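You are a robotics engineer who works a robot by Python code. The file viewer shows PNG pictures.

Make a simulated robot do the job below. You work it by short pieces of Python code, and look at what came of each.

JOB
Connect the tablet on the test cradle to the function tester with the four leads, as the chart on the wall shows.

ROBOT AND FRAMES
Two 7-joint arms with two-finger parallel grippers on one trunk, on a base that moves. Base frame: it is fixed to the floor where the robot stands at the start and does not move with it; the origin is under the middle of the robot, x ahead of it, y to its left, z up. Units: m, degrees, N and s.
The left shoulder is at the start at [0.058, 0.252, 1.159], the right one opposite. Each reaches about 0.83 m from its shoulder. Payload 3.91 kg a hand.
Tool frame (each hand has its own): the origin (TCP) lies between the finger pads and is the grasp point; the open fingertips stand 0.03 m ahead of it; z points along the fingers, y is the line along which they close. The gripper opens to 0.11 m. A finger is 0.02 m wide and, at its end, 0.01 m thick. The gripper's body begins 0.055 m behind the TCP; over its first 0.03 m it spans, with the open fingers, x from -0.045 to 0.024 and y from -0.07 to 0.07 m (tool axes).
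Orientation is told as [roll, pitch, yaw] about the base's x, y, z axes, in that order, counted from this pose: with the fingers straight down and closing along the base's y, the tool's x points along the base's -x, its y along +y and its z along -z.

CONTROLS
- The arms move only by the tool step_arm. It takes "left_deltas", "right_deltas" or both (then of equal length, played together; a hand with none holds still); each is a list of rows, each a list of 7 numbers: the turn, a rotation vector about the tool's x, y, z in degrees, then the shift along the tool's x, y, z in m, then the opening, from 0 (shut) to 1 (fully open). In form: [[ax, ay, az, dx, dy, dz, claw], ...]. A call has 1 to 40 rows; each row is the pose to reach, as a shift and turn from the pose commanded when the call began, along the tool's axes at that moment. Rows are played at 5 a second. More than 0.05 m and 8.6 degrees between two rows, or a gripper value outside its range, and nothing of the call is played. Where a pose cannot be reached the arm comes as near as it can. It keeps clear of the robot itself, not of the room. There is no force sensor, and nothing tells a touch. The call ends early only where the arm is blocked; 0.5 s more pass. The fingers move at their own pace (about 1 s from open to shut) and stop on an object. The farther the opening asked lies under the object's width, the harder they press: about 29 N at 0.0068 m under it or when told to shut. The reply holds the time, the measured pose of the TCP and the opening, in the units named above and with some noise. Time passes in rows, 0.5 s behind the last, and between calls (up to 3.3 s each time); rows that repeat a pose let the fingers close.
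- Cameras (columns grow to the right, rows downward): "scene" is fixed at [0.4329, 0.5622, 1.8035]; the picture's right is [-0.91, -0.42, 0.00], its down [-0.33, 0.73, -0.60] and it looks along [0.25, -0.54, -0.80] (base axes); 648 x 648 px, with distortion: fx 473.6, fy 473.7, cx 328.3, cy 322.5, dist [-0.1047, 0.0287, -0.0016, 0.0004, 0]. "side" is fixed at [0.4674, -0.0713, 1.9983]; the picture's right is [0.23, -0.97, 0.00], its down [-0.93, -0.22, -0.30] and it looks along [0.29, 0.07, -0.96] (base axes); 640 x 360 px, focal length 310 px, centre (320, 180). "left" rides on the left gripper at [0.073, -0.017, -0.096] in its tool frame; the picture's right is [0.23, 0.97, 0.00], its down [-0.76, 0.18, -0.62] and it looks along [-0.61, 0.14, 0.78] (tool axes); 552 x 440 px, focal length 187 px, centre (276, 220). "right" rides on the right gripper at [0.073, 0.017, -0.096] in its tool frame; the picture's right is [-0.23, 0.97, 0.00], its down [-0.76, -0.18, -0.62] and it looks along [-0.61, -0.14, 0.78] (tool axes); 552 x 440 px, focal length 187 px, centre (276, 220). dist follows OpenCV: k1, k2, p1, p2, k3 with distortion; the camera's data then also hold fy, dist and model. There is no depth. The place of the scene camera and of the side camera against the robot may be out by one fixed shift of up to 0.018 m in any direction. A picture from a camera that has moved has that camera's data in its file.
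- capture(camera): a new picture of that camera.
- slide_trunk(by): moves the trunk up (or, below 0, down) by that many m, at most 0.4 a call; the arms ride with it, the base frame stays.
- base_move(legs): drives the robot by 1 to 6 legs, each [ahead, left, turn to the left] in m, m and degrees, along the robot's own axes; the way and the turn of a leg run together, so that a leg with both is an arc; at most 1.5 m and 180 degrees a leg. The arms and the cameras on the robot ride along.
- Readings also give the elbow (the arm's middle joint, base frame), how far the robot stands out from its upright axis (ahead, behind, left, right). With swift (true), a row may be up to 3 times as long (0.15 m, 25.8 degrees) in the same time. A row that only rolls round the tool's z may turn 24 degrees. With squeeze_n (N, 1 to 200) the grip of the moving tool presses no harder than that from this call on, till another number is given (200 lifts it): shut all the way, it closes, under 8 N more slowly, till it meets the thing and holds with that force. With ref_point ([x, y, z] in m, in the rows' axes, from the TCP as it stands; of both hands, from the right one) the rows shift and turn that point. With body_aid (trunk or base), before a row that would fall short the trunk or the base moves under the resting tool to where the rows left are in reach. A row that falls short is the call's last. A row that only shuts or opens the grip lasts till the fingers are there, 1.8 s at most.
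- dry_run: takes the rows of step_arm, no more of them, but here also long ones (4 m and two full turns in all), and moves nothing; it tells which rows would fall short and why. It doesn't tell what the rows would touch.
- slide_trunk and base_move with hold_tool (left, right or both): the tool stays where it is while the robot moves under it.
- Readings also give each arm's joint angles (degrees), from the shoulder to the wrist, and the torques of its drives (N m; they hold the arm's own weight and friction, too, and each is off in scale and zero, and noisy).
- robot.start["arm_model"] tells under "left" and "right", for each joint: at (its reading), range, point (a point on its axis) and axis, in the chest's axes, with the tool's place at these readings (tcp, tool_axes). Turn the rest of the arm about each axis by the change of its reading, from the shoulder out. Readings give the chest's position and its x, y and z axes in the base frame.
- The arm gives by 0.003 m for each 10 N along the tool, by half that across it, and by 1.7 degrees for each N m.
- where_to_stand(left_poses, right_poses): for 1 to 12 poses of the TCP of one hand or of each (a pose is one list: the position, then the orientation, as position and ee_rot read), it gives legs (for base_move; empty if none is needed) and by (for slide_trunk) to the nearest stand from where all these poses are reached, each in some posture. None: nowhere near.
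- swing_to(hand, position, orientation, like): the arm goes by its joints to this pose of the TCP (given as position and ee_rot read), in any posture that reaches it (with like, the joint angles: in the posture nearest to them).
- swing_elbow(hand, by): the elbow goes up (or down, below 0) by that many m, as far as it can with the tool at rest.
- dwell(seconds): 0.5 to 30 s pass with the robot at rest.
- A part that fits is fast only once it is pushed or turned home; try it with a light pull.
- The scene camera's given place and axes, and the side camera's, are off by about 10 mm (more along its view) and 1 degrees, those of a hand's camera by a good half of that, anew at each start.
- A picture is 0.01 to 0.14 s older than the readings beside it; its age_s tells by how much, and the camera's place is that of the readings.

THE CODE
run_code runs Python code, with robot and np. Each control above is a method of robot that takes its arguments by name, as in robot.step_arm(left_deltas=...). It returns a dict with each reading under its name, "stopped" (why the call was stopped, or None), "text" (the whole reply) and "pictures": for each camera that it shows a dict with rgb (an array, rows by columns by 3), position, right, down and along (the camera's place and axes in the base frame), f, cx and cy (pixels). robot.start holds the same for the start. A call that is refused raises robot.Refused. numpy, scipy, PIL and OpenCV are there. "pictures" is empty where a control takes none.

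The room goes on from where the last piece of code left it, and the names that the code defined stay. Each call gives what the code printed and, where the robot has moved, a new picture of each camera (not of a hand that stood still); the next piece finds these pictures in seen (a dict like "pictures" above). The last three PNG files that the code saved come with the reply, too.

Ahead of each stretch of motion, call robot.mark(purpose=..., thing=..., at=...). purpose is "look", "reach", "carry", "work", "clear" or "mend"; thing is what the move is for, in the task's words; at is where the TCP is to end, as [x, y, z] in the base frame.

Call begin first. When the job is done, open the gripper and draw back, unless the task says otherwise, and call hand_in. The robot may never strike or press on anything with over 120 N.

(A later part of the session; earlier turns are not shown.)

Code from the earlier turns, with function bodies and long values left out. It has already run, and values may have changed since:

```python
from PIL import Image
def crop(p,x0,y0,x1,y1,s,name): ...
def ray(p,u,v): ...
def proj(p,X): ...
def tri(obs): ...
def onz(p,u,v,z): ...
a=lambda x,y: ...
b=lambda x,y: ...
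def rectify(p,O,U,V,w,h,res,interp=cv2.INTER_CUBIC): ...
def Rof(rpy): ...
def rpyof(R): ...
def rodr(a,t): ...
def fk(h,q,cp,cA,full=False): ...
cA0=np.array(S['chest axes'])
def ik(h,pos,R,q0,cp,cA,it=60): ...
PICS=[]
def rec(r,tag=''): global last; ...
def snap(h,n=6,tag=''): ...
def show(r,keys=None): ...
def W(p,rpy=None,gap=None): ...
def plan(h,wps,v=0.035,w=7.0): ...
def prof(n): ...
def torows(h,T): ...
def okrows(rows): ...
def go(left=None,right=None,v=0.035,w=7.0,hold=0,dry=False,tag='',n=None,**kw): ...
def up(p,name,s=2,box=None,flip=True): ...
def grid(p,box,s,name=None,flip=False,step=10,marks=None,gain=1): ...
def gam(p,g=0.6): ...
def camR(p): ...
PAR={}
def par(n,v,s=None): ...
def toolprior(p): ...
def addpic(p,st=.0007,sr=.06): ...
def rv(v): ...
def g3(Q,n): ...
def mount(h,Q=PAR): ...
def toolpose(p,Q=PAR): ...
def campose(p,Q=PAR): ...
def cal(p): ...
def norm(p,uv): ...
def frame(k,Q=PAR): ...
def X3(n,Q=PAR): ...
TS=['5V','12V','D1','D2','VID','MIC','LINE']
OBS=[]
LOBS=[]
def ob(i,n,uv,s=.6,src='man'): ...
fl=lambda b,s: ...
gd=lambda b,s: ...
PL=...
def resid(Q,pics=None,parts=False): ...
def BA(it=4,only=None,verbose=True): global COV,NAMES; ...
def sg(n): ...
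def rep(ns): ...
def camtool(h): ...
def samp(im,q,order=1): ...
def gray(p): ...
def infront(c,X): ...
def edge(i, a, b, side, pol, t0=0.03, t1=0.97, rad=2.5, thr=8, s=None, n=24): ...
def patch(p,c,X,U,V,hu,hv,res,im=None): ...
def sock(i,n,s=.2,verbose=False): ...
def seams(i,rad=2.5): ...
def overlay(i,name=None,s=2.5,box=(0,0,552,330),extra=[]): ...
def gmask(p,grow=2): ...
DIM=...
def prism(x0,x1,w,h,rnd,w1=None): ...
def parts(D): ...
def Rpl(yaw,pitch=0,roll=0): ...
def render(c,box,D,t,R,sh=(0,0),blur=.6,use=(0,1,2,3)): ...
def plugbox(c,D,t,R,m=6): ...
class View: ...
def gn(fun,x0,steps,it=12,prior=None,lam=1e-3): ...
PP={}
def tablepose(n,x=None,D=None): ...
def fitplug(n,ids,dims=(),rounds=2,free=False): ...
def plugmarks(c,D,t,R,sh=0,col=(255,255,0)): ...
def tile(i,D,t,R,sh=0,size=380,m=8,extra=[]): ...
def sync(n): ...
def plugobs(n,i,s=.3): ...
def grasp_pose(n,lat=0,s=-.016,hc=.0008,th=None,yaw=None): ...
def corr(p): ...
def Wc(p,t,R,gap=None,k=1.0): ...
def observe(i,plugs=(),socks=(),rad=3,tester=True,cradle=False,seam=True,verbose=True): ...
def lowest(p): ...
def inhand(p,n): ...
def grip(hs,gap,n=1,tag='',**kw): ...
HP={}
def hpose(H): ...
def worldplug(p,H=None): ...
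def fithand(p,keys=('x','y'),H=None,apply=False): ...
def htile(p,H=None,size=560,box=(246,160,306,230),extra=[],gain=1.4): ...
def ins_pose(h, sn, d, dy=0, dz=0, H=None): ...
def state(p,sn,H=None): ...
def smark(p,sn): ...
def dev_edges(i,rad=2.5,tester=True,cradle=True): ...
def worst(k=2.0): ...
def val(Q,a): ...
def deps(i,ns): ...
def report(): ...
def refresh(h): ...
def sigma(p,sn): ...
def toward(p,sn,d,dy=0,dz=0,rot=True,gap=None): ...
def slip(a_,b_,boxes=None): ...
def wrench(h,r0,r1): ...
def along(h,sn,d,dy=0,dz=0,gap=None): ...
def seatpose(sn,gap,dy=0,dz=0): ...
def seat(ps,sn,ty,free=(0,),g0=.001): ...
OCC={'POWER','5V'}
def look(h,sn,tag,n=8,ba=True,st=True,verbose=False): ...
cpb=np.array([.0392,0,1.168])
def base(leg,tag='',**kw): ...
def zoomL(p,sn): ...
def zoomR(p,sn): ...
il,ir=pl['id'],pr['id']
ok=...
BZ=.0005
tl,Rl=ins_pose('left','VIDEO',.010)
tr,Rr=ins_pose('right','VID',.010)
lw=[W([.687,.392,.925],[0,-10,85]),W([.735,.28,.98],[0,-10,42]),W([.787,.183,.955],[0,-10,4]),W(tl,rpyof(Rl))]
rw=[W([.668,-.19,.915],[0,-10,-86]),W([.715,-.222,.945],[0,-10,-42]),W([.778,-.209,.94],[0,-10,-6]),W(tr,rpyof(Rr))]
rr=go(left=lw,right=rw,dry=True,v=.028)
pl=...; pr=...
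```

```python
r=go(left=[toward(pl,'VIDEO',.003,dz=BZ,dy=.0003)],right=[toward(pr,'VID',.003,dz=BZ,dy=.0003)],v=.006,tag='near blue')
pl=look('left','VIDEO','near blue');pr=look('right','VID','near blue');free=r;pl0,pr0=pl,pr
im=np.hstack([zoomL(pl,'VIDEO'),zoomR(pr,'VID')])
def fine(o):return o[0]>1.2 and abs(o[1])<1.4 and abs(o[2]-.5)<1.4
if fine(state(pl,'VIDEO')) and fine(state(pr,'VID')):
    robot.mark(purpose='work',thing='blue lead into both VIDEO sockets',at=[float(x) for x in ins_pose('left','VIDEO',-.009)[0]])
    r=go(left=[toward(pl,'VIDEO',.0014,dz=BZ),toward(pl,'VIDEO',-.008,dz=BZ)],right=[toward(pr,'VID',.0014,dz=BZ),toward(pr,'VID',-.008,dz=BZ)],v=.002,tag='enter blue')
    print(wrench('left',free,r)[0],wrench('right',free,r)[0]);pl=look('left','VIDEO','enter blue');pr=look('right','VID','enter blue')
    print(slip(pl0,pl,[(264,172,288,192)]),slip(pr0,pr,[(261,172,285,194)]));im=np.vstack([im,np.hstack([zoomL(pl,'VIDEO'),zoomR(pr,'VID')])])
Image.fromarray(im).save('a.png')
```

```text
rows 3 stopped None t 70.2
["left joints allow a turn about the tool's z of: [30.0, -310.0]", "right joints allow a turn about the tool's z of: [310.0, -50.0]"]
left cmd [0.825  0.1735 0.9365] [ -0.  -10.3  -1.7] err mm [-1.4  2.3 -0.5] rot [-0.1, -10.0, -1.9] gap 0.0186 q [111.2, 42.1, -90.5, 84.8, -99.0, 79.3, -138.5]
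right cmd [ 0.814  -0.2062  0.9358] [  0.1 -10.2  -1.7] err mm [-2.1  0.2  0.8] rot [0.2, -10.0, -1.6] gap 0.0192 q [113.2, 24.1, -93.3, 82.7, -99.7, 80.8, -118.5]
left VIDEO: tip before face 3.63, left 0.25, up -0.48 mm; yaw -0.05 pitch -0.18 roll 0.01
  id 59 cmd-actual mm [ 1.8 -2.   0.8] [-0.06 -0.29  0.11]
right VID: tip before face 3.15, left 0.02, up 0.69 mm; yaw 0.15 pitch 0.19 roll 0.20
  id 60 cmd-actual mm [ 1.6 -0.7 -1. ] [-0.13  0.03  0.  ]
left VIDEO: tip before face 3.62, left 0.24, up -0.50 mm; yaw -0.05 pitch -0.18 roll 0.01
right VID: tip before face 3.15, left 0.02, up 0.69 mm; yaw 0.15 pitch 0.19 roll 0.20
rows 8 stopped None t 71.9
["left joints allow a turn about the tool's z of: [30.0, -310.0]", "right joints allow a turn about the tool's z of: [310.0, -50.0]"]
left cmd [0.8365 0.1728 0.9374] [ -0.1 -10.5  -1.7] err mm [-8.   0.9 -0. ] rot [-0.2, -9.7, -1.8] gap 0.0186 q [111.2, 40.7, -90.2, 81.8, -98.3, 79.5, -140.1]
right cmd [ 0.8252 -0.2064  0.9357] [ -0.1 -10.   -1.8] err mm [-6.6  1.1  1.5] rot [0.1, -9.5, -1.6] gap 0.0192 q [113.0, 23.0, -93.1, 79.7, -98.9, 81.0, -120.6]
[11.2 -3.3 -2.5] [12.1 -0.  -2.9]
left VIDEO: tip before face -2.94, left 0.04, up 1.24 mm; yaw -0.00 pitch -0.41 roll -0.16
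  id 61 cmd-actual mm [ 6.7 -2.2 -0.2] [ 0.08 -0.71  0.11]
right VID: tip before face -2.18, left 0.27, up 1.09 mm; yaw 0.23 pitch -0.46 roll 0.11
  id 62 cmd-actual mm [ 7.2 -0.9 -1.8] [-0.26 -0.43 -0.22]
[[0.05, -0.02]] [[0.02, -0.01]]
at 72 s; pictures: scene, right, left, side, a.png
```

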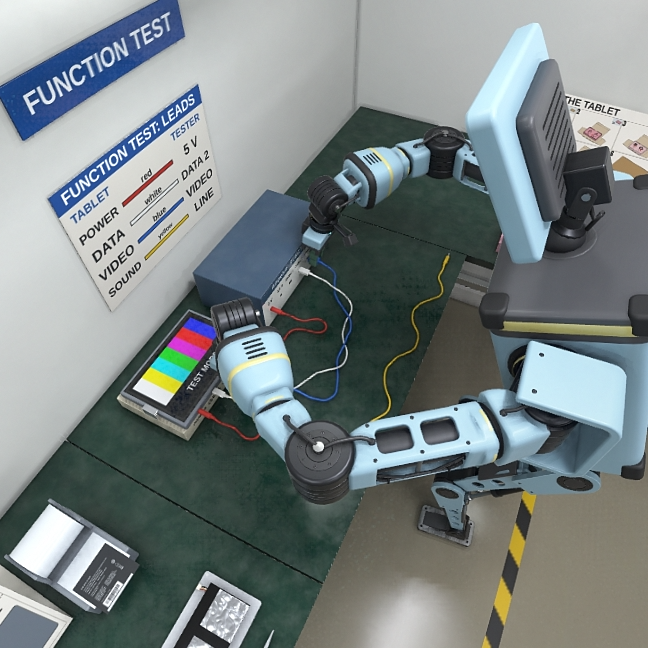

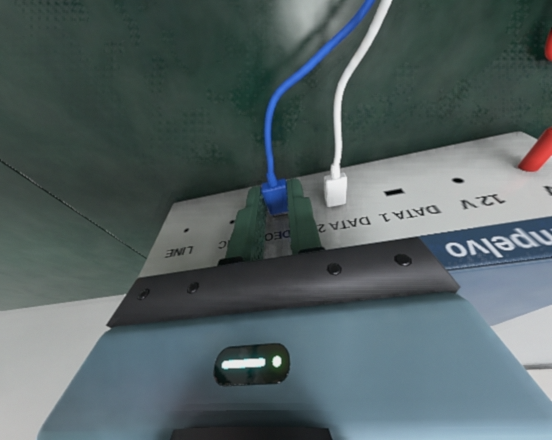

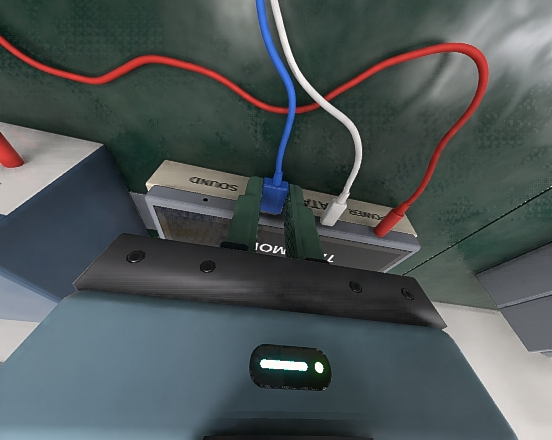

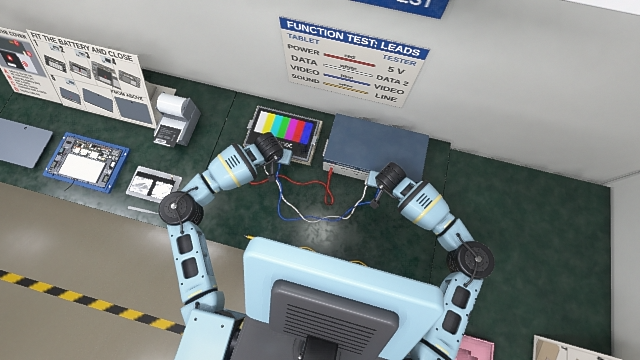

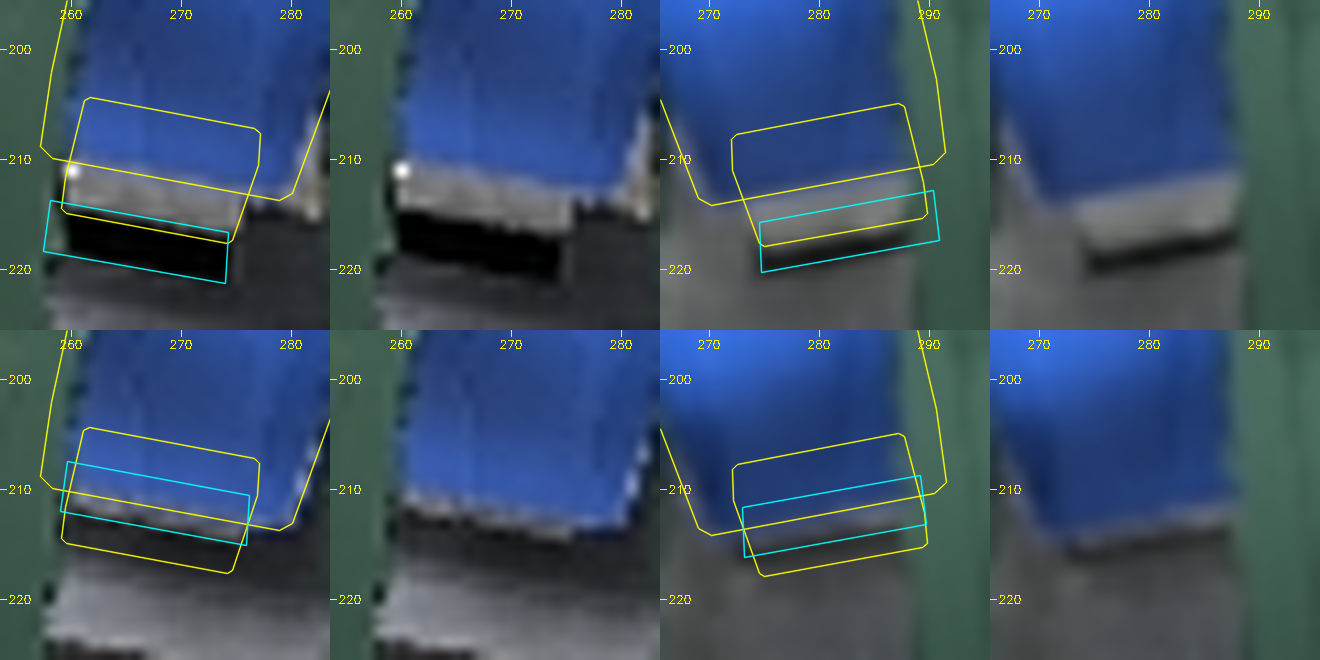

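```python
r=go(left=[along('left','VIDEO',.0135,dz=.0003)],right=[along('right','VID',.014)],v=.003,tag='home blue')
print(wrench('left',free,r)[0],wrench('right',free,r)[0]);pl=look('left','VIDEO','home blue');pr=look('right','VID','home blue')
print(slip(pl0,pl,[(264,172,288,192)]),slip(pr0,pr,[(261,172,285,194)]))
Image.fromarray(np.hstack([zoomL(pl,'VIDEO'),zoomR(pr,'VID')])).save('a.png')
```

```text
rows 6 stopped None t 73.3
["left joints allow a turn about the tool's z of: [30.0, -320.0]", "right joints allow a turn about the tool's z of: [300.0, -50.0]"]
left cmd [0.85   0.1724 0.9377] [ -0.1 -10.5  -1.7] err mm [-15.3   1.3   0.1] rot [0.0, -8.7, -2.1] gap 0.0186 q [111.1, 38.6, -90.1, 77.7, -97.4, 80.3, -142.4]
right cmd [ 0.8392 -0.2069  0.9357] [ -0.1 -10.   -1.8] err mm [-16.8   2.8   2.8] rot [-0.5, -7.9, -1.7] gap 0.0192 q [112.8, 21.0, -92.9, 75.1, -97.4, 82.2, -123.4]
[29.2 -8.5 -0.6] [32.5  3.  -4.1]
left VIDEO: tip before face -7.68, left 0.13, up 1.18 mm; yaw -0.15 pitch -1.43 roll 0.03
  id 63 cmd-actual mm [15.  -2.5 -0.4] [-0.14 -1.71  0.26]
right VID: tip before face -6.54, left 0.45, up 1.15 mm; yaw 0.10 pitch -2.06 roll -0.40
  id 64 cmd-actual mm [16.  -1.8 -2.7] [ 0.2  -2.05 -0.1 ]
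[[0.17, -0.09]] [[-0.2, 0.04]]
at 73 s; pictures: scene, right, left, side, a.png
```

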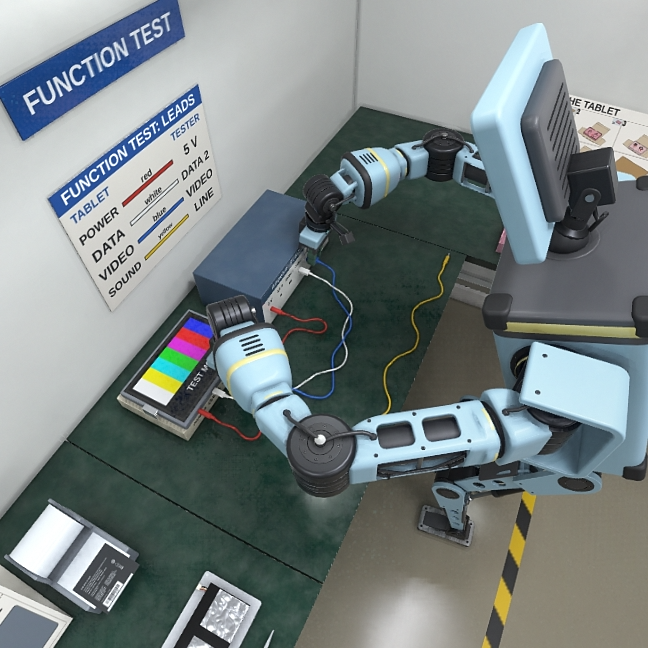

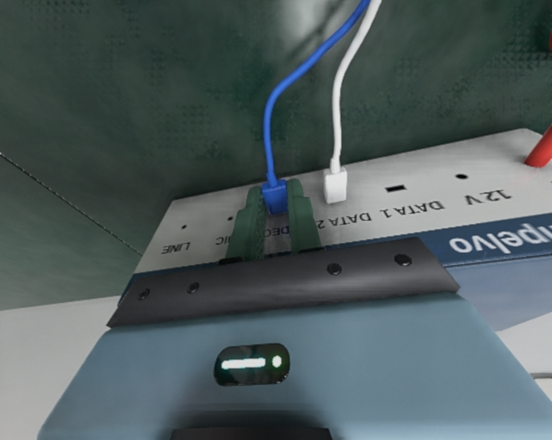

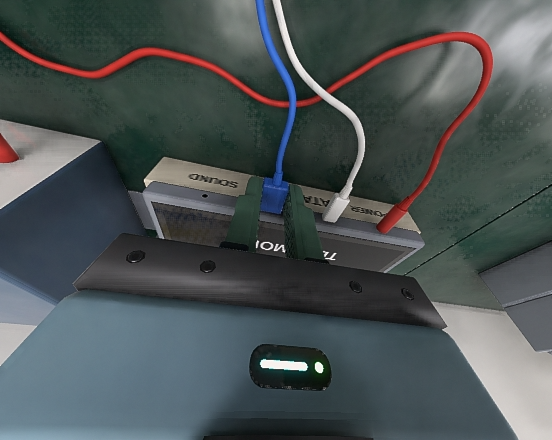

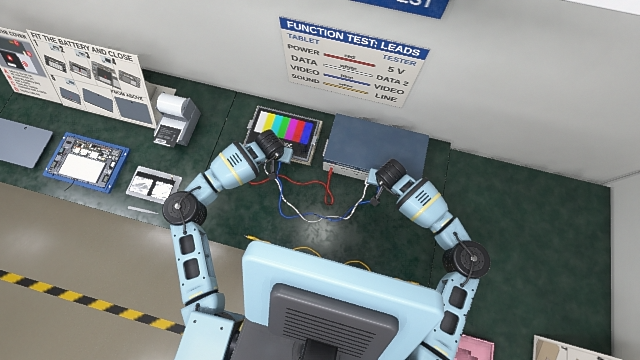

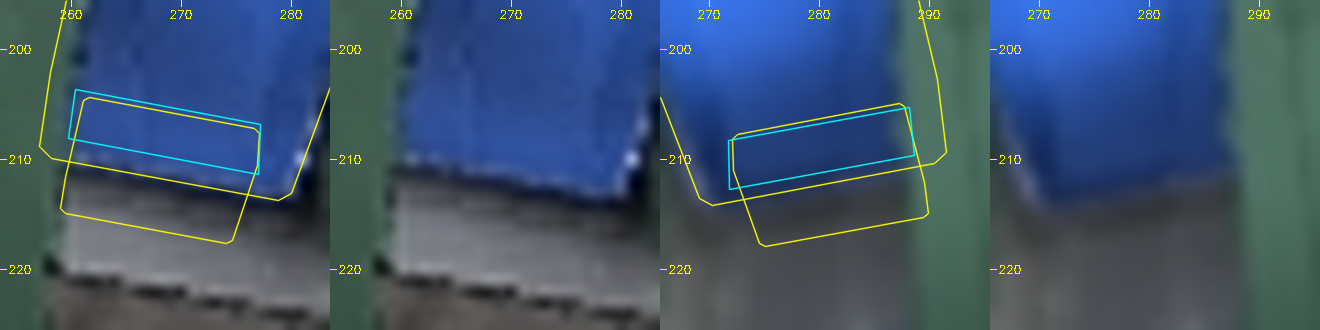

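```python
robot.mark(purpose='work',thing='blue lead, light pull',at=[.834,.173,.938])
r=go(left=[along('left','VIDEO',-.0162)],right=[along('right','VID',-.0174)],v=.005,tag='pull blue')
print(wrench('left',free,r)[0],wrench('right',free,r)[0]);pl=look('left','VIDEO','pull blue');pr=look('right','VID','pull blue')
if state(pl,'VIDEO')[0]<-7.0 and state(pr,'VID')[0]<-5.9:
    robot.mark(purpose='clear',thing='blue lead',at=[.825,.173,.965])
    r=grip(['left','right'],.034,1,'release blue');OCC|={'VIDEO','VID'}
    pl=look('left','VIDEO','released',st=False);pr=look('right','VID','released',st=False)
    a1=seat([pl],'VIDEO','b',(0,1));a2=seat([pr],'VID','b',(0,1));a3=seat([PICS[60],PICS[62]],'D2','A',(0,));a4=seat([PICS[61]],'DATA','C',(0,));a5=seat([PICS[61]],'POWER','r',(0,))
    Image.fromarray(np.vstack([np.hstack([tile(pl['id'],DIM['b'],*a1,size=330),tile(pr['id'],DIM['b'],*a2,size=330),tile(62,DIM['A'],*a3,size=330)]),np.hstack([tile(61,DIM['C'],*a4,size=330),tile(61,DIM['r'],*a5,size=330),grid(PICS[62],(316,168,356,208),8.25)])])).save('a.png')
for bx,by in[(.17,-.02),(.17,-.06),(.15,-.04)]:
    for h,p in(('left',[.85,.12,.937,-2]),('right',[.515,-.383,.892,-92]),('right',[.835,-.3,.937,-2]),('left',[.539,.2,.892,88])):
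        q,e,el=ik(h,np.array(p[:3]),Rof([0,-10,p[3]]),last[h+'_joint angles'],cpb+[bx,by,0],cA0);print(bx,by,h,q.round(),round(e,3),el.round(2))
```

```text
rows 5 stopped None t 74.5
["left joints allow a turn about the tool's z of: [30.0, -310.0]", "right joints allow a turn about the tool's z of: [310.0, -50.0]"]
left cmd [0.8338 0.1729 0.9377] [ -0.1 -10.5  -1.7] err mm [ 0.1  1.9 -2.4] rot [-0.2, -10.5, -1.9] gap 0.0186 q [111.1, 40.8, -90.0, 82.1, -99.0, 79.1, -139.8]
right cmd [ 0.8218 -0.2063  0.9357] [ -0.1 -10.   -1.8] err mm [-0.7  1.7  0.9] rot [0.0, -10.0, -1.6] gap 0.0192 q [113.1, 23.0, -93.1, 80.0, -99.4, 81.0, -120.2]
[-2.4 -0.6  0. ] [-0.6 -0.1 -3. ]
left VIDEO: tip before face -7.64, left 0.16, up 1.22 mm; yaw -0.04 pitch 0.23 roll -0.19
  id 65 cmd-actual mm [-0.3 -2.1  0.4] [ 0.13 -0.07  0.15]
right VID: tip before face -6.35, left 0.36, up 1.21 mm; yaw 0.14 pitch -0.07 roll -0.01
  id 66 cmd-actual mm [-0.1 -1.  -1.7] [-0.13 -0.04 -0.13]
left VIDEO: tip before face -7.66, left 0.15, up 1.21 mm; yaw -0.04 pitch 0.23 roll -0.19
right VID: tip before face -6.35, left 0.36, up 1.21 mm; yaw 0.14 pitch -0.07 roll -0.01
stopped None t 75.2 {'left': 0.0338, 'right': 0.034}
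seat VIDEO [67] gap,dy,dz mm [1.08 0.29 0.  ] rms 19.7
seat VID [68] gap,dy,dz mm [0.99 0.75 0.  ] rms 19.0
seat D2 [60, 62] gap,dy,dz mm [1.45 0.   0.  ] rms 21.3
seat DATA [61] gap,dy,dz mm [1.16 0.   0.  ] rms 35.1
seat POWER [61] gap,dy,dz mm [1. 0. 0.] rms 23.6
0.17 -0.02 left [ 111.   14.  -90.   52.  -98.   79. -143.] 0.0 [0.56 0.29 1.14]
0.17 -0.02 right [ 106.   77.  -98.  133. -108.   88.  -30.] 0.0 [ 0.33 -0.59  1.14]
0.17 -0.02 right [ 112.   33.  -92.   63.  -96.   78. -147.] 0.0 [ 0.52 -0.43  1.15]
0.17 -0.02 left [ 102.   49.  -92.  130. -106.   96.  -11.] 0.0 [0.46 0.46 1.11]
0.17 -0.06 left [ 111.   20.  -90.   55.  -98.   79. -146.] 0.0 [0.55 0.28 1.14]
0.17 -0.06 right [ 106.   70.  -97.  135. -107.   90.  -22.] 0.0 [ 0.37 -0.61  1.13]
0.17 -0.06 right [ 112.   29.  -92.   64.  -96.   78. -143.] 0.0 [ 0.53 -0.45  1.15]
0.17 -0.06 left [ 102.   57.  -92.  131. -107.   94.  -17.] 0.0 [0.43 0.45 1.11]
0.15 -0.04 left [ 111.   12.  -89.   43.  -97.   79. -150.] 0.0 [0.54 0.25 1.14]
0.15 -0.04 right [ 106.   71.  -97.  130. -106.   89.  -27.] 0.0 [ 0.34 -0.6   1.14]
0.15 -0.04 right [ 112.   27.  -92.   55.  -95.   78. -149.] 0.0 [ 0.52 -0.42  1.14]
0.15 -0.04 left [ 102.   52.  -92.  126. -106.   95.  -17.] 0.0 [0.43 0.45 1.11]
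at 75 s; pictures: scene, right, left, side, a.png
```

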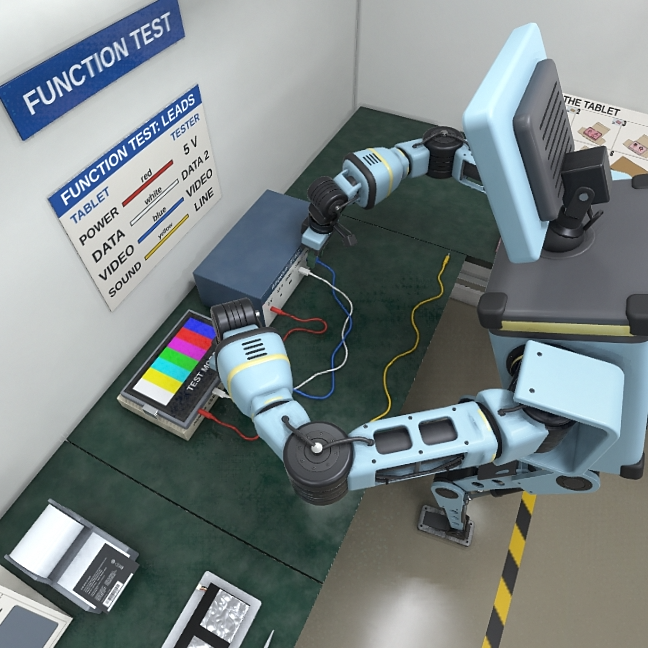

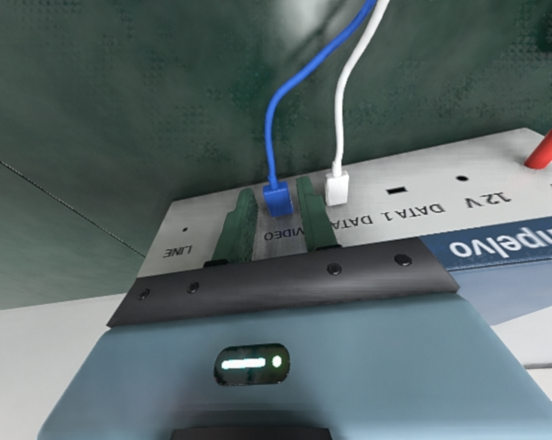

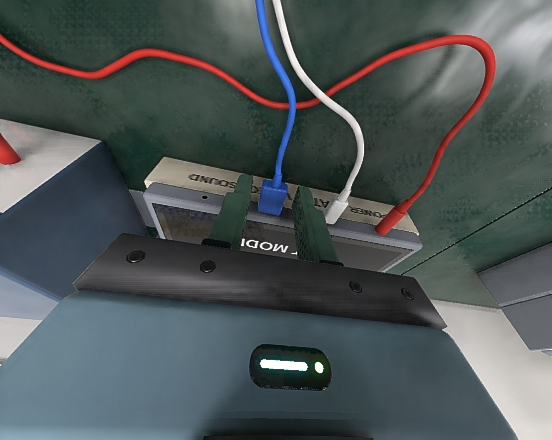

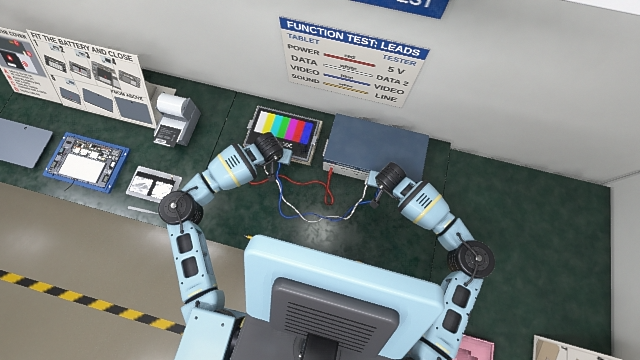

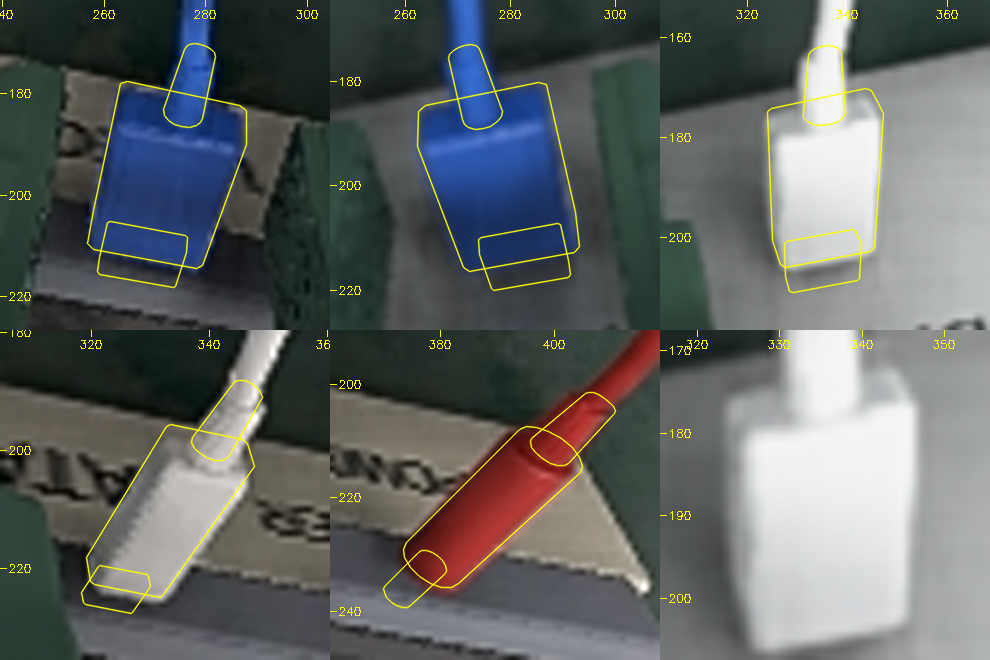

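```python
for n in PL:sync(n)
PP['yL'][2]=87.5;sync('yL')
tl,Rl=grasp_pose('yL');tr,Rr=grasp_pose('yR');print(tl,tr)
robot.mark(purpose='reach',thing='yellow lead plugs',at=[float(x) for x in tl])
r=go(left=[W([.825,.173,.966],[0,-10,-1]),W([.72,.15,.99],[0,-10,38])],right=[W([.812,-.207,.966],[0,-10,-3]),W([.70,-.32,.99],[0,-10,-42])],v=.04,tag='draw back')
r=base([-.05,.05,0],'step back')
lw=[W([.555,.195,.955],[0,-10,80]),W(tl+[0,0,.025],rpyof(Rl),.026)]
rw=[W([.535,-.372,.955],[0,-10,-84]),W(tr+[0,0,.025],rpyof(Rr),.026)]
rr=go(left=lw,right=rw,dry=True,v=.035)
if 'every row' in rr['text']:
    r=go(left=lw,right=rw,v=.035,tag='pre yellow')
    pl=snap('left',8,'pre yellow');pr=snap('right',8,'pre yellow');addpic(pl);addpic(pr);il,ir=pl['id'],pr['id']
    observe(il,['yL'],tester=False);observe(ir,['yR'],tester=False);BA(2)
    for n in PL:sync(n)
    fitplug('yL',[il],('ml',),2);fitplug('yR',[ir],(),2)
    Image.fromarray(np.hstack([tile(il,DIM['y'],*tablepose('yL'),size=400),tile(ir,DIM['y'],*tablepose('yR'),size=400)])).save('a.png')
```

```text
[0.5374 0.2009 0.8928] [ 0.5157 -0.3836  0.8928]
rows 10 stopped None t 77.8
["left joints allow a turn about the tool's z of: [90.0, -250.0]", "right joints allow a turn about the tool's z of: [240.0, -100.0]"]
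left cmd [0.72 0.15 0.99] [  0. -10.  38.] err mm [-2.1  0.4 -1.2] rot [0.2, -9.8, 38.1] gap 0.0338 q [116.7, 48.0, -89.8, 110.0, -97.7, 93.0, -80.5]
right cmd [ 0.7  -0.32  0.99] [  0. -10. -42.] err mm [-1.3  0.4  1.5] rot [0.2, -9.9, -41.8] gap 0.034 q [119.3, 47.3, -92.6, 114.1, -96.0, 92.6, -71.5]
base [ 0.1701 -0.0446 -0.1   ] None 79.3 {'left': array([-2.6,  3.8, -1.1]), 'right': array([0.1, 3.7, 1.4])}
dry 9 every row is in reach
rows 9 stopped None t 81.6
["left joints allow a turn about the tool's z of: [160.0, -190.0]", "right joints allow a turn about the tool's z of: [190.0, -140.0]"]
left cmd [0.5374 0.2009 0.9178] [ -0.  -10.   87.5] err mm [-1.8  2.3  0.5] rot [0.3, -10.0, 87.4] gap 0.0253 q [107.1, 54.4, -93.7, 132.1, -101.8, 95.5, -14.4]
right cmd [ 0.5157 -0.3836  0.9178] [  0.  -10.  -91.8] err mm [0.6 4.3 0.5] rot [0.0, -10.0, -91.9] gap 0.0258 q [109.0, 73.7, -96.5, 135.5, -103.6, 92.0, -25.2]
69 {'seam': (11, 0), 'yL': [0.0, -0.0]}
70 {'seam': (0, 22), 'yR': [0.0, -0.2]}
BA n 4734 rms 0.38 med 0.12
yL [69] [ 0.5383  0.2217 87.8959] {'ml': np.float64(12.4)} rms 16.6 
yR [70] [  0.5155  -0.4046 -91.207 ] {} rms 10.4
at 82 s; pictures: scene, right, left, side, a.png
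```

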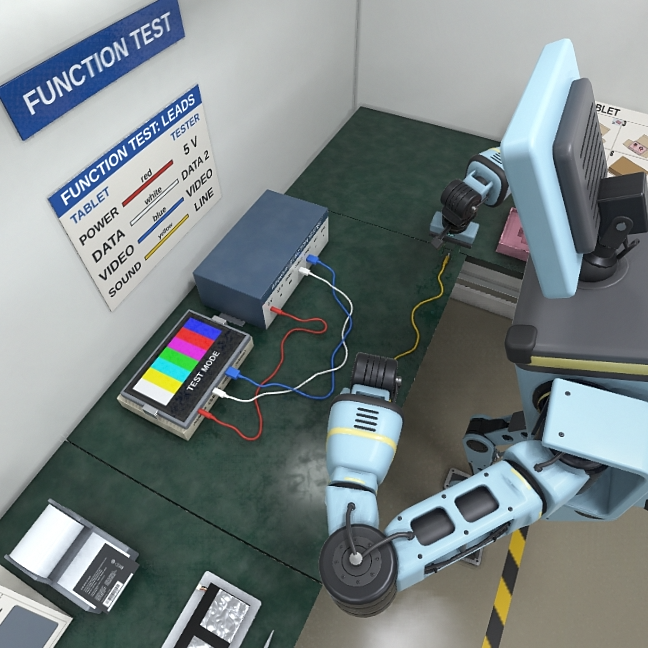

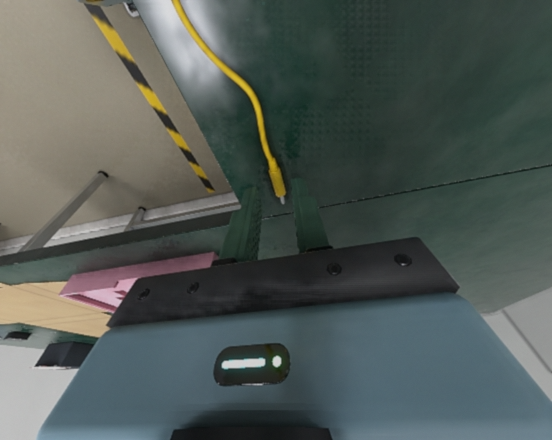

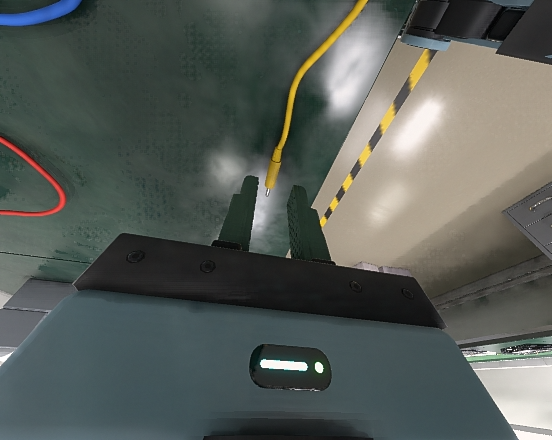

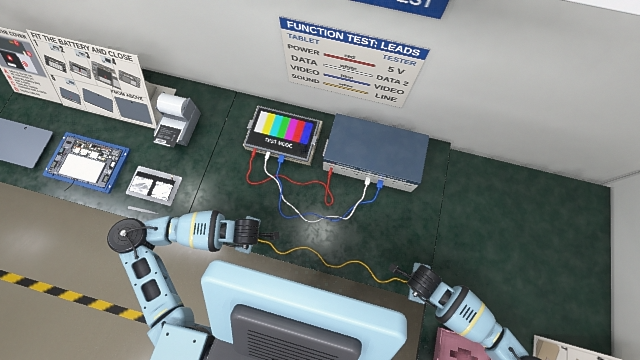

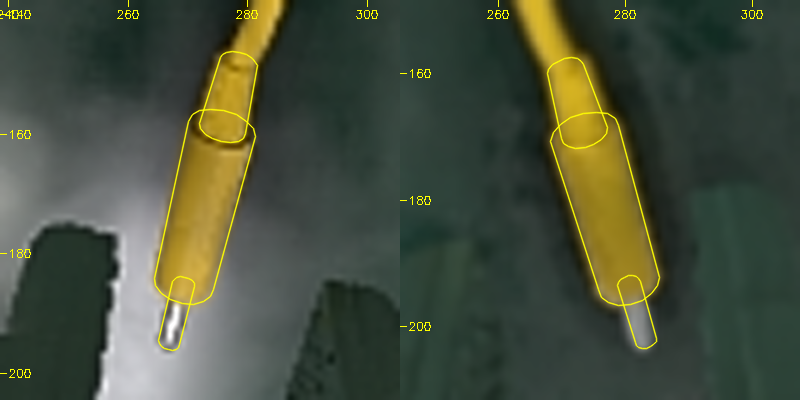

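```python
DIM['y'].update(w=.009,h=.009,L=.0278)
tl,Rl=grasp_pose('yL',s=-.016,hc=.0005);tr,Rr=grasp_pose('yR',s=-.016,hc=.0005)
r=go(left=[Wc(pl,tl,Rl,.022,.95)],right=[Wc(pr,tr,Rr,.022,.95)],v=.012,tag='down yellow')
pl=snap('left',8,'down yellow');pr=snap('right',8,'down yellow');addpic(pl);addpic(pr);il,ir=pl['id'],pr['id']
observe(il,['yL'],tester=False);observe(ir,['yR'],tester=False);BA(2)
for n in PL:sync(n)
ok=True
for p,n in((pl,'yL'),(pr,'yR')):
    t=inhand(p,n)[0];lo=lowest(p);print(n,corr(p)[0],lo,t);ok&=bool(abs(t[1])<.003 and max(lo)<.0018 and -.019<t[0]<-.013)
if ok:
    r=grip(['left','right'],0,2,'grip yellow')
    gl_=snap('left',8,'grip yellow');gr_=snap('right',8,'grip yellow');addpic(gl_);addpic(gr_)
    HP['left']=dict(n='yL',x=0,y=0.,z=0,pitch=10,yaw=0.,ref=il);HP['right']=dict(n='yR',x=0,y=0.,z=0,pitch=10,yaw=0.,ref=ir)
    for p in(gl_,gr_):refresh(p['h']);fithand(p)
    Image.fromarray(np.hstack([htile(gl_,size=330,box=(256,160,296,225)),grid(pl,(256,160,296,225),8.25,gain=1.4),htile(gr_,size=330,box=(256,160,296,225)),grid(pr,(256,160,296,225),8.25,gain=1.4)])).save('a.png')
```

```text
rows 4 stopped None t 82.7
["left joints allow a turn about the tool's z of: [160.0, -190.0]", "right joints allow a turn about the tool's z of: [200.0, -140.0]"]
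left cmd [0.5391 0.198  0.8917] [-0.2 -9.9 87.9] err mm [-2.5  2.6 -0.5] rot [0.2, -10.0, 88.1] gap 0.0225 q [104.0, 53.3, -95.4, 130.5, -105.9, 93.5, -13.7]
right cmd [ 0.5162 -0.3878  0.8929] [ -0.   -9.9 -91.1] err mm [0.2 4.2 0.7] rot [-0.1, -10.0, -91.4] gap 0.0229 q [105.8, 73.4, -98.0, 134.1, -107.6, 89.1, -26.1]
71 {'seam': (8, 0), 'yL': [0.0, 0.0]}
72 {'seam': (0, 23), 'yR': [-0.2, 0.4]}
BA n 4769 rms 0.38 med 0.12
yL [ 0.0021 -0.0027  0.0002] [np.float64(-0.0005), np.float64(-0.0004)] [-0.0161 -0.0005  0.0295]
yR [-0.0004 -0.0046  0.0001] [np.float64(0.0008), np.float64(0.0008)] [-0.0166 -0.0009  0.0309]
stopped None t 83.7 {'left': 0.008, 'right': 0.008}
left {'x': -16.15, 'y': 0.03, 'z': 29.55, 'pitch': 10.12, 'yaw': 0.0} rms 20.2
right {'x': -16.16, 'y': -0.13, 'z': 30.92, 'pitch': 10.1, 'yaw': 0.0} rms 17.4
at 84 s; pictures: scene, right, left, side, a.png
```

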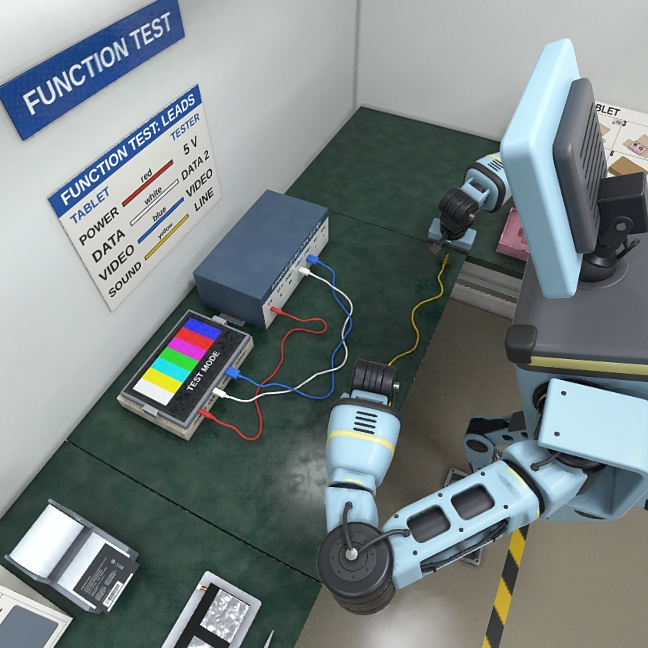

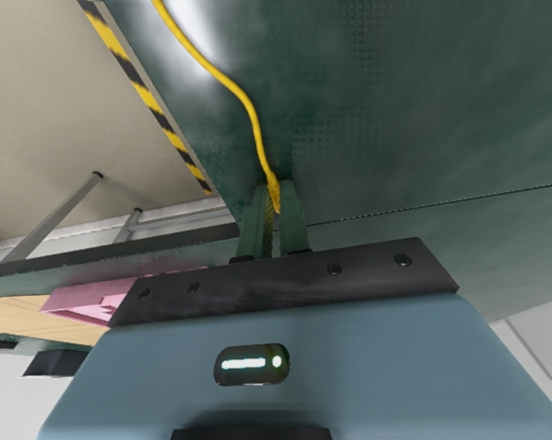

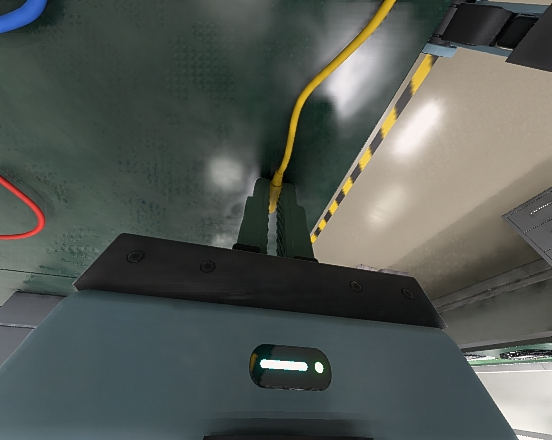

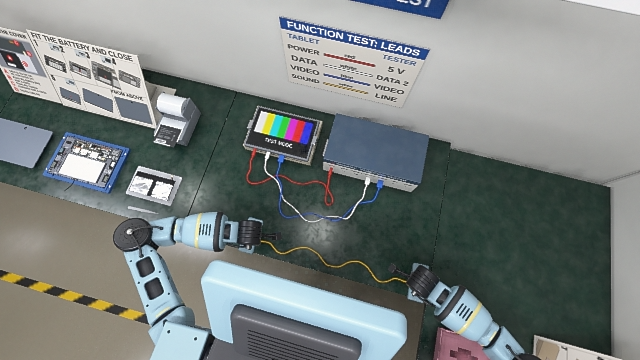

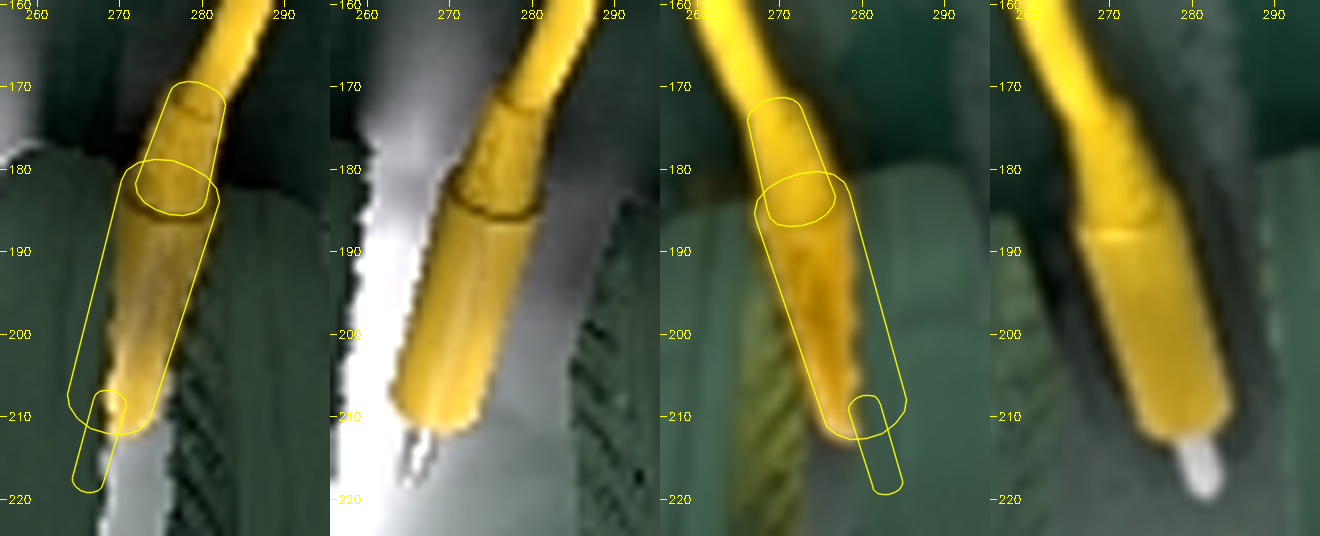

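```python
DIM['y'].update(w=.0087,h=.0087,ml=.0125);HP['right']['dx']=.0002
refresh('left');refresh('right');BZ=.0008
tl,Rl=ins_pose('left','SOUND',.010);tr,Rr=ins_pose('right','LINE',.010);print(tl,tr)
lw=[W([.548,.193,.922],[0,-10,85]),W([.665,.15,.975],[0,-10,45]),W([.772,.122,.948],[0,-10,4]),W(tl+[.002,-.002,0],rpyof(Rl))]
rw=[W([.527,-.381,.922],[0,-10,-88]),W([.65,-.335,.97],[0,-10,-48]),W([.76,-.303,.944],[0,-10,-7]),W(tr+[0,-.003,0],rpyof(Rr))]
rr=go(left=lw,right=rw,dry=True,v=.03)
if 'every row' in rr['text']:
    robot.mark(purpose='carry',thing='yellow lead to SOUND and LINE',at=[float(x) for x in tl])
    r=go(left=lw,right=rw,v=.03,tag='carry yellow')
    pl=look('left','SOUND','front yellow',verbose=True);pr=look('right','LINE','front yellow',verbose=True)
    fithand(pl);fithand(pr);sigma(pl,'SOUND');sigma(pr,'LINE')
    Image.fromarray(np.hstack([htile(pl,size=330,box=(254,165,294,230),extra=smark(pl,'SOUND')),htile(pr,size=330,box=(256,165,296,230),extra=smark(pr,'LINE'))])).save('a.png')
    Image.fromarray(np.vstack([overlay(pl['id'],None,2.2,(0,140,552,280)),overlay(pr['id'],None,2.2,(0,140,552,290))])).save('b.png')
```

```text
[0.8112 0.1216 0.9357] [ 0.7983 -0.2995  0.9363]
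dry 16 every row is in reach
rows 16 stopped None t 87.4
["left joints allow a turn about the tool's z of: [30.0, -310.0]", "right joints allow a turn about the tool's z of: [310.0, -30.0]"]
left cmd [0.8132 0.1196 0.9357] [  0.  -10.1  -1.8] err mm [-0.9  4.4 -0.2] rot [0.0, -9.7, -1.6] gap 0.008 q [111.2, 24.1, -91.6, 69.3, -98.6, 79.3, -135.5]
right cmd [ 0.7983 -0.3025  0.9363] [  0.  -10.1  -1.8] err mm [-0.4  4.5  1.5] rot [0.1, -10.2, -1.9] gap 0.008 q [112.4, 37.7, -93.2, 77.5, -97.5, 77.7, -137.1]
75 {'Cb': 22, 'Bb': 17, 'CL': 5, 'CR': 5, 'seam': (22, 0)}
left SOUND: tip before face 9.39, left 2.53, up -0.72 mm; yaw 0.24 pitch -0.22 roll 0.13
  id 75 cmd-actual mm [ 1.2 -4.3  0.6] [-0.14 -0.22 -0.24]
76 {'Pb': 21, 'Pm': 20, 'socks': ['D1', 'MIC']}
right LINE: tip before face 10.56, left -0.69, up 1.43 mm; yaw -0.03 pitch 0.30 roll 0.16
  id 76 cmd-actual mm [ 0.7 -2.4 -1.2] [-0.15  0.3   0.03]
left {'x': -15.79, 'y': 0.06, 'z': 29.71, 'pitch': 10.12, 'yaw': 0.0} rms 24.1
right {'x': -16.65, 'y': 0.29, 'z': 30.97, 'pitch': 10.1, 'yaw': 0.0} rms 21.2
  sigma mm [0.58 0.21 0.52]
  sigma mm [0.65 0.24 0.54]
at 87 s; pictures: scene, right, left, side, a.png, b.png
```

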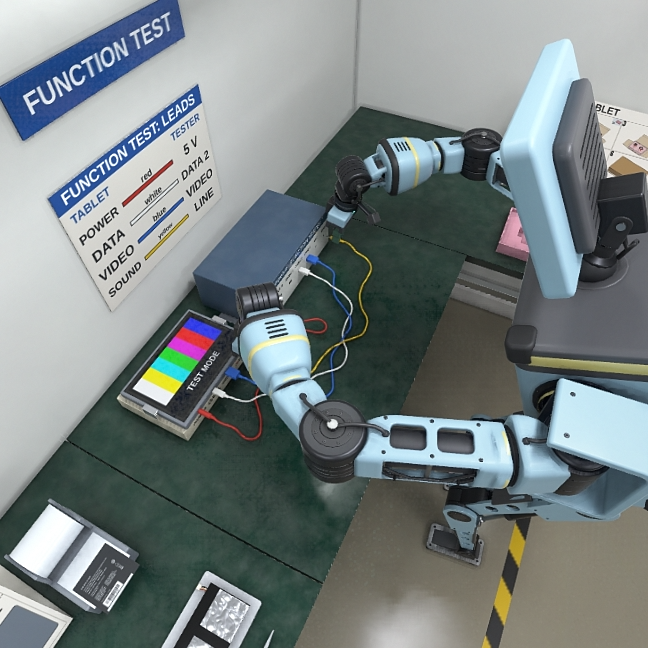

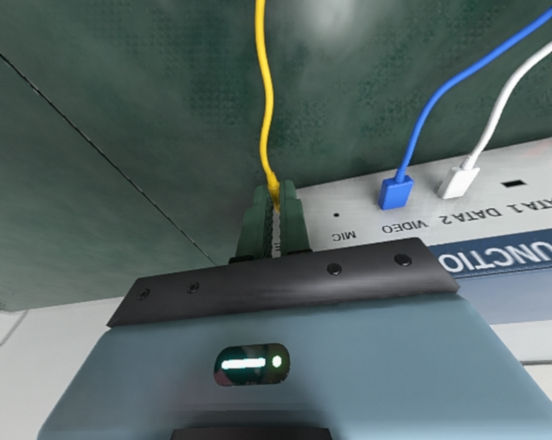

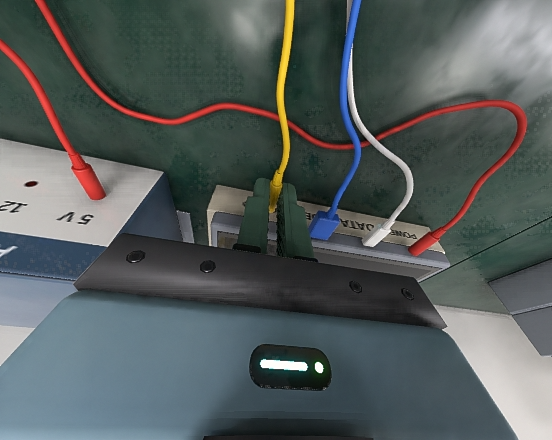

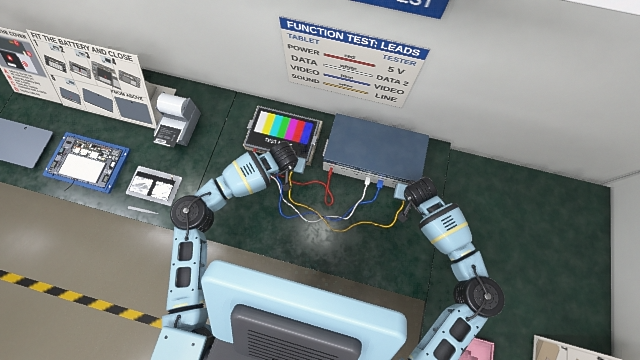

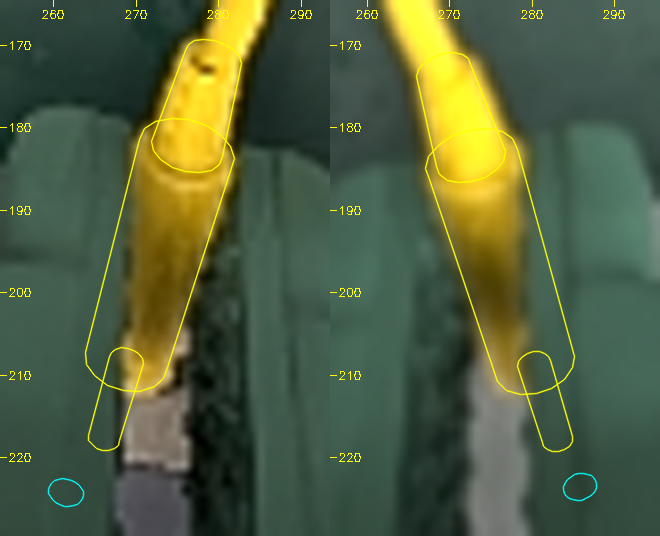

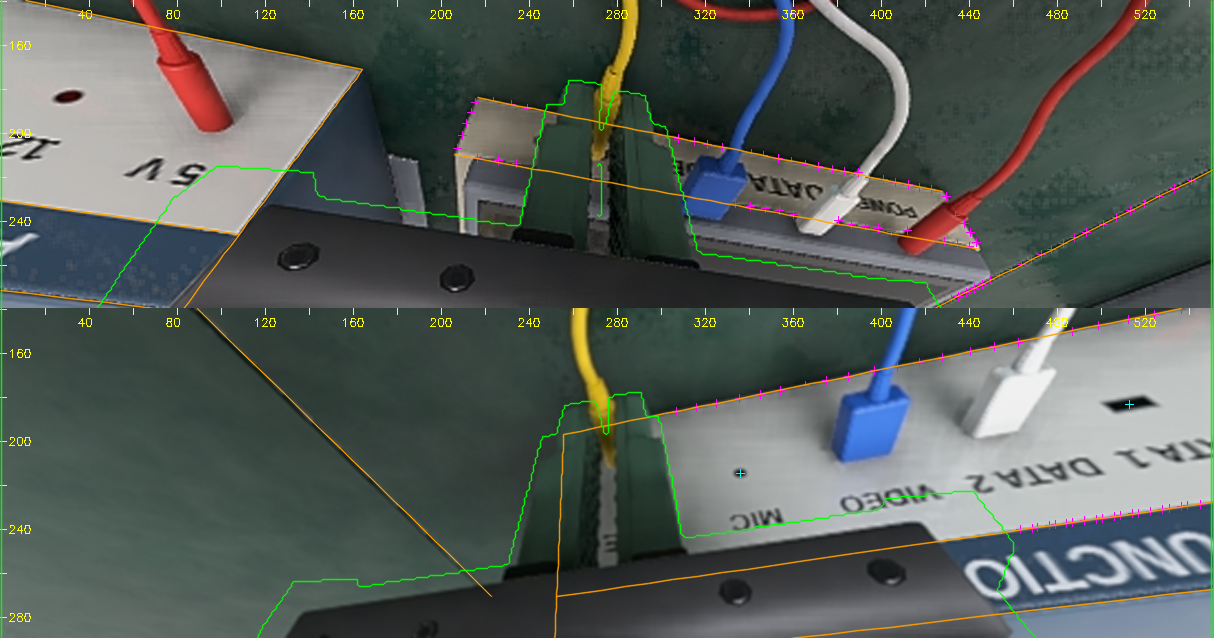

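```python
def look2(h,sn,tag,p=None):
    if p is None:p=snap(h,8,tag);addpic(p)
    i=p['id'];fr=[s for s in TS if s not in OCC and s!=sn]
    observe(i,[],fr,tester=True,cradle=h=='left',seam=h=='left',verbose=False)
    if h=='right':edge(i,'SR1','SR2',[0,1,0],0,0,.75,2.5,3)
    BA(2,verbose=False);refresh(h);o=state(p,sn);dt,dR=corr(p);print('  id',i,'cmd-actual mm',(dt*1e3).round(1));return p
look2('left','SOUND','',pl);look2('right','LINE','',pr)
for o,r_ in zip(OBS+LOBS,resid(PAR,parts=True)):
    if o['i'] in(pl['id'],pr['id']):print(o['i'],o.get('n') or o['a']+o['b'],r_.mean().round(2) if 'a' in o else r_.round(2),end=' | ')
print()
r=go(left=[toward(pl,'SOUND',.003,dz=BZ,dy=.0001)],right=[toward(pr,'LINE',.003,dz=BZ,dy=.0003)],v=.006,tag='near yellow')
pl=look2('left','SOUND','near yellow');pr=look2('right','LINE','near yellow');free=r;pl0,pr0=pl,pr
```

```text
left SOUND: tip before face 9.17, left 2.56, up -1.09 mm; yaw 0.26 pitch -0.25 roll 0.18
  id 75 cmd-actual mm [ 1.  -4.4  0.9]
right LINE: tip before face 10.06, left -0.50, up 0.89 mm; yaw -0.01 pitch 0.28 roll 0.22
  id 76 cmd-actual mm [ 0.4 -2.7 -0.9]
75 12V [1.23 0.36] | 76 D1 [-0.02 -0.11] | 76 MIC [-1.18  0.66] | 75 PbLPbR -0.16 | 75 PmLPmR 0.1 | 75 PbLPmL -0.16 | 75 CbLCbR 0.02 | 75 BbLBbR -0.07 | 75 CbLCtL 0.54 | 75 CbRCtR -0.16 | 75 SL1SL2 0.18 | 76 PbLPbR -0.2 | 76 PmLPmR 0.16 | 76 SR1SR2 0.17 | 
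rows 3 stopped None t 88.2
["left joints allow a turn about the tool's z of: [30.0, -310.0]", "right joints allow a turn about the tool's z of: [310.0, -30.0]"]
left cmd [0.8192 0.1172 0.9375] [ -0.2 -10.4  -2. ] err mm [-0.8  3.1 -0.5] rot [-0.2, -10.1, -2.0] gap 0.008 q [111.2, 23.3, -91.3, 67.5, -98.3, 79.0, -137.0]
right cmd [ 0.8055 -0.3018  0.9364] [-0.2 -9.8 -1.8] err mm [0.4 2.4 1.4] rot [0.0, -9.8, -1.9] gap 0.008 q [112.3, 36.1, -93.1, 74.5, -97.0, 78.0, -138.6]
left SOUND: tip before face 3.08, left -0.08, up 0.87 mm; yaw -0.15 pitch 0.09 roll -0.24
  id 77 cmd-actual mm [ 1.2 -4.4  0.8]
right LINE: tip before face 2.58, left 0.30, up 0.36 mm; yaw -0.12 pitch -0.14 roll -0.04
  id 78 cmd-actual mm [ 0.  -2.9 -0.6]
at 88 s; pictures: scene, right, left, side
```

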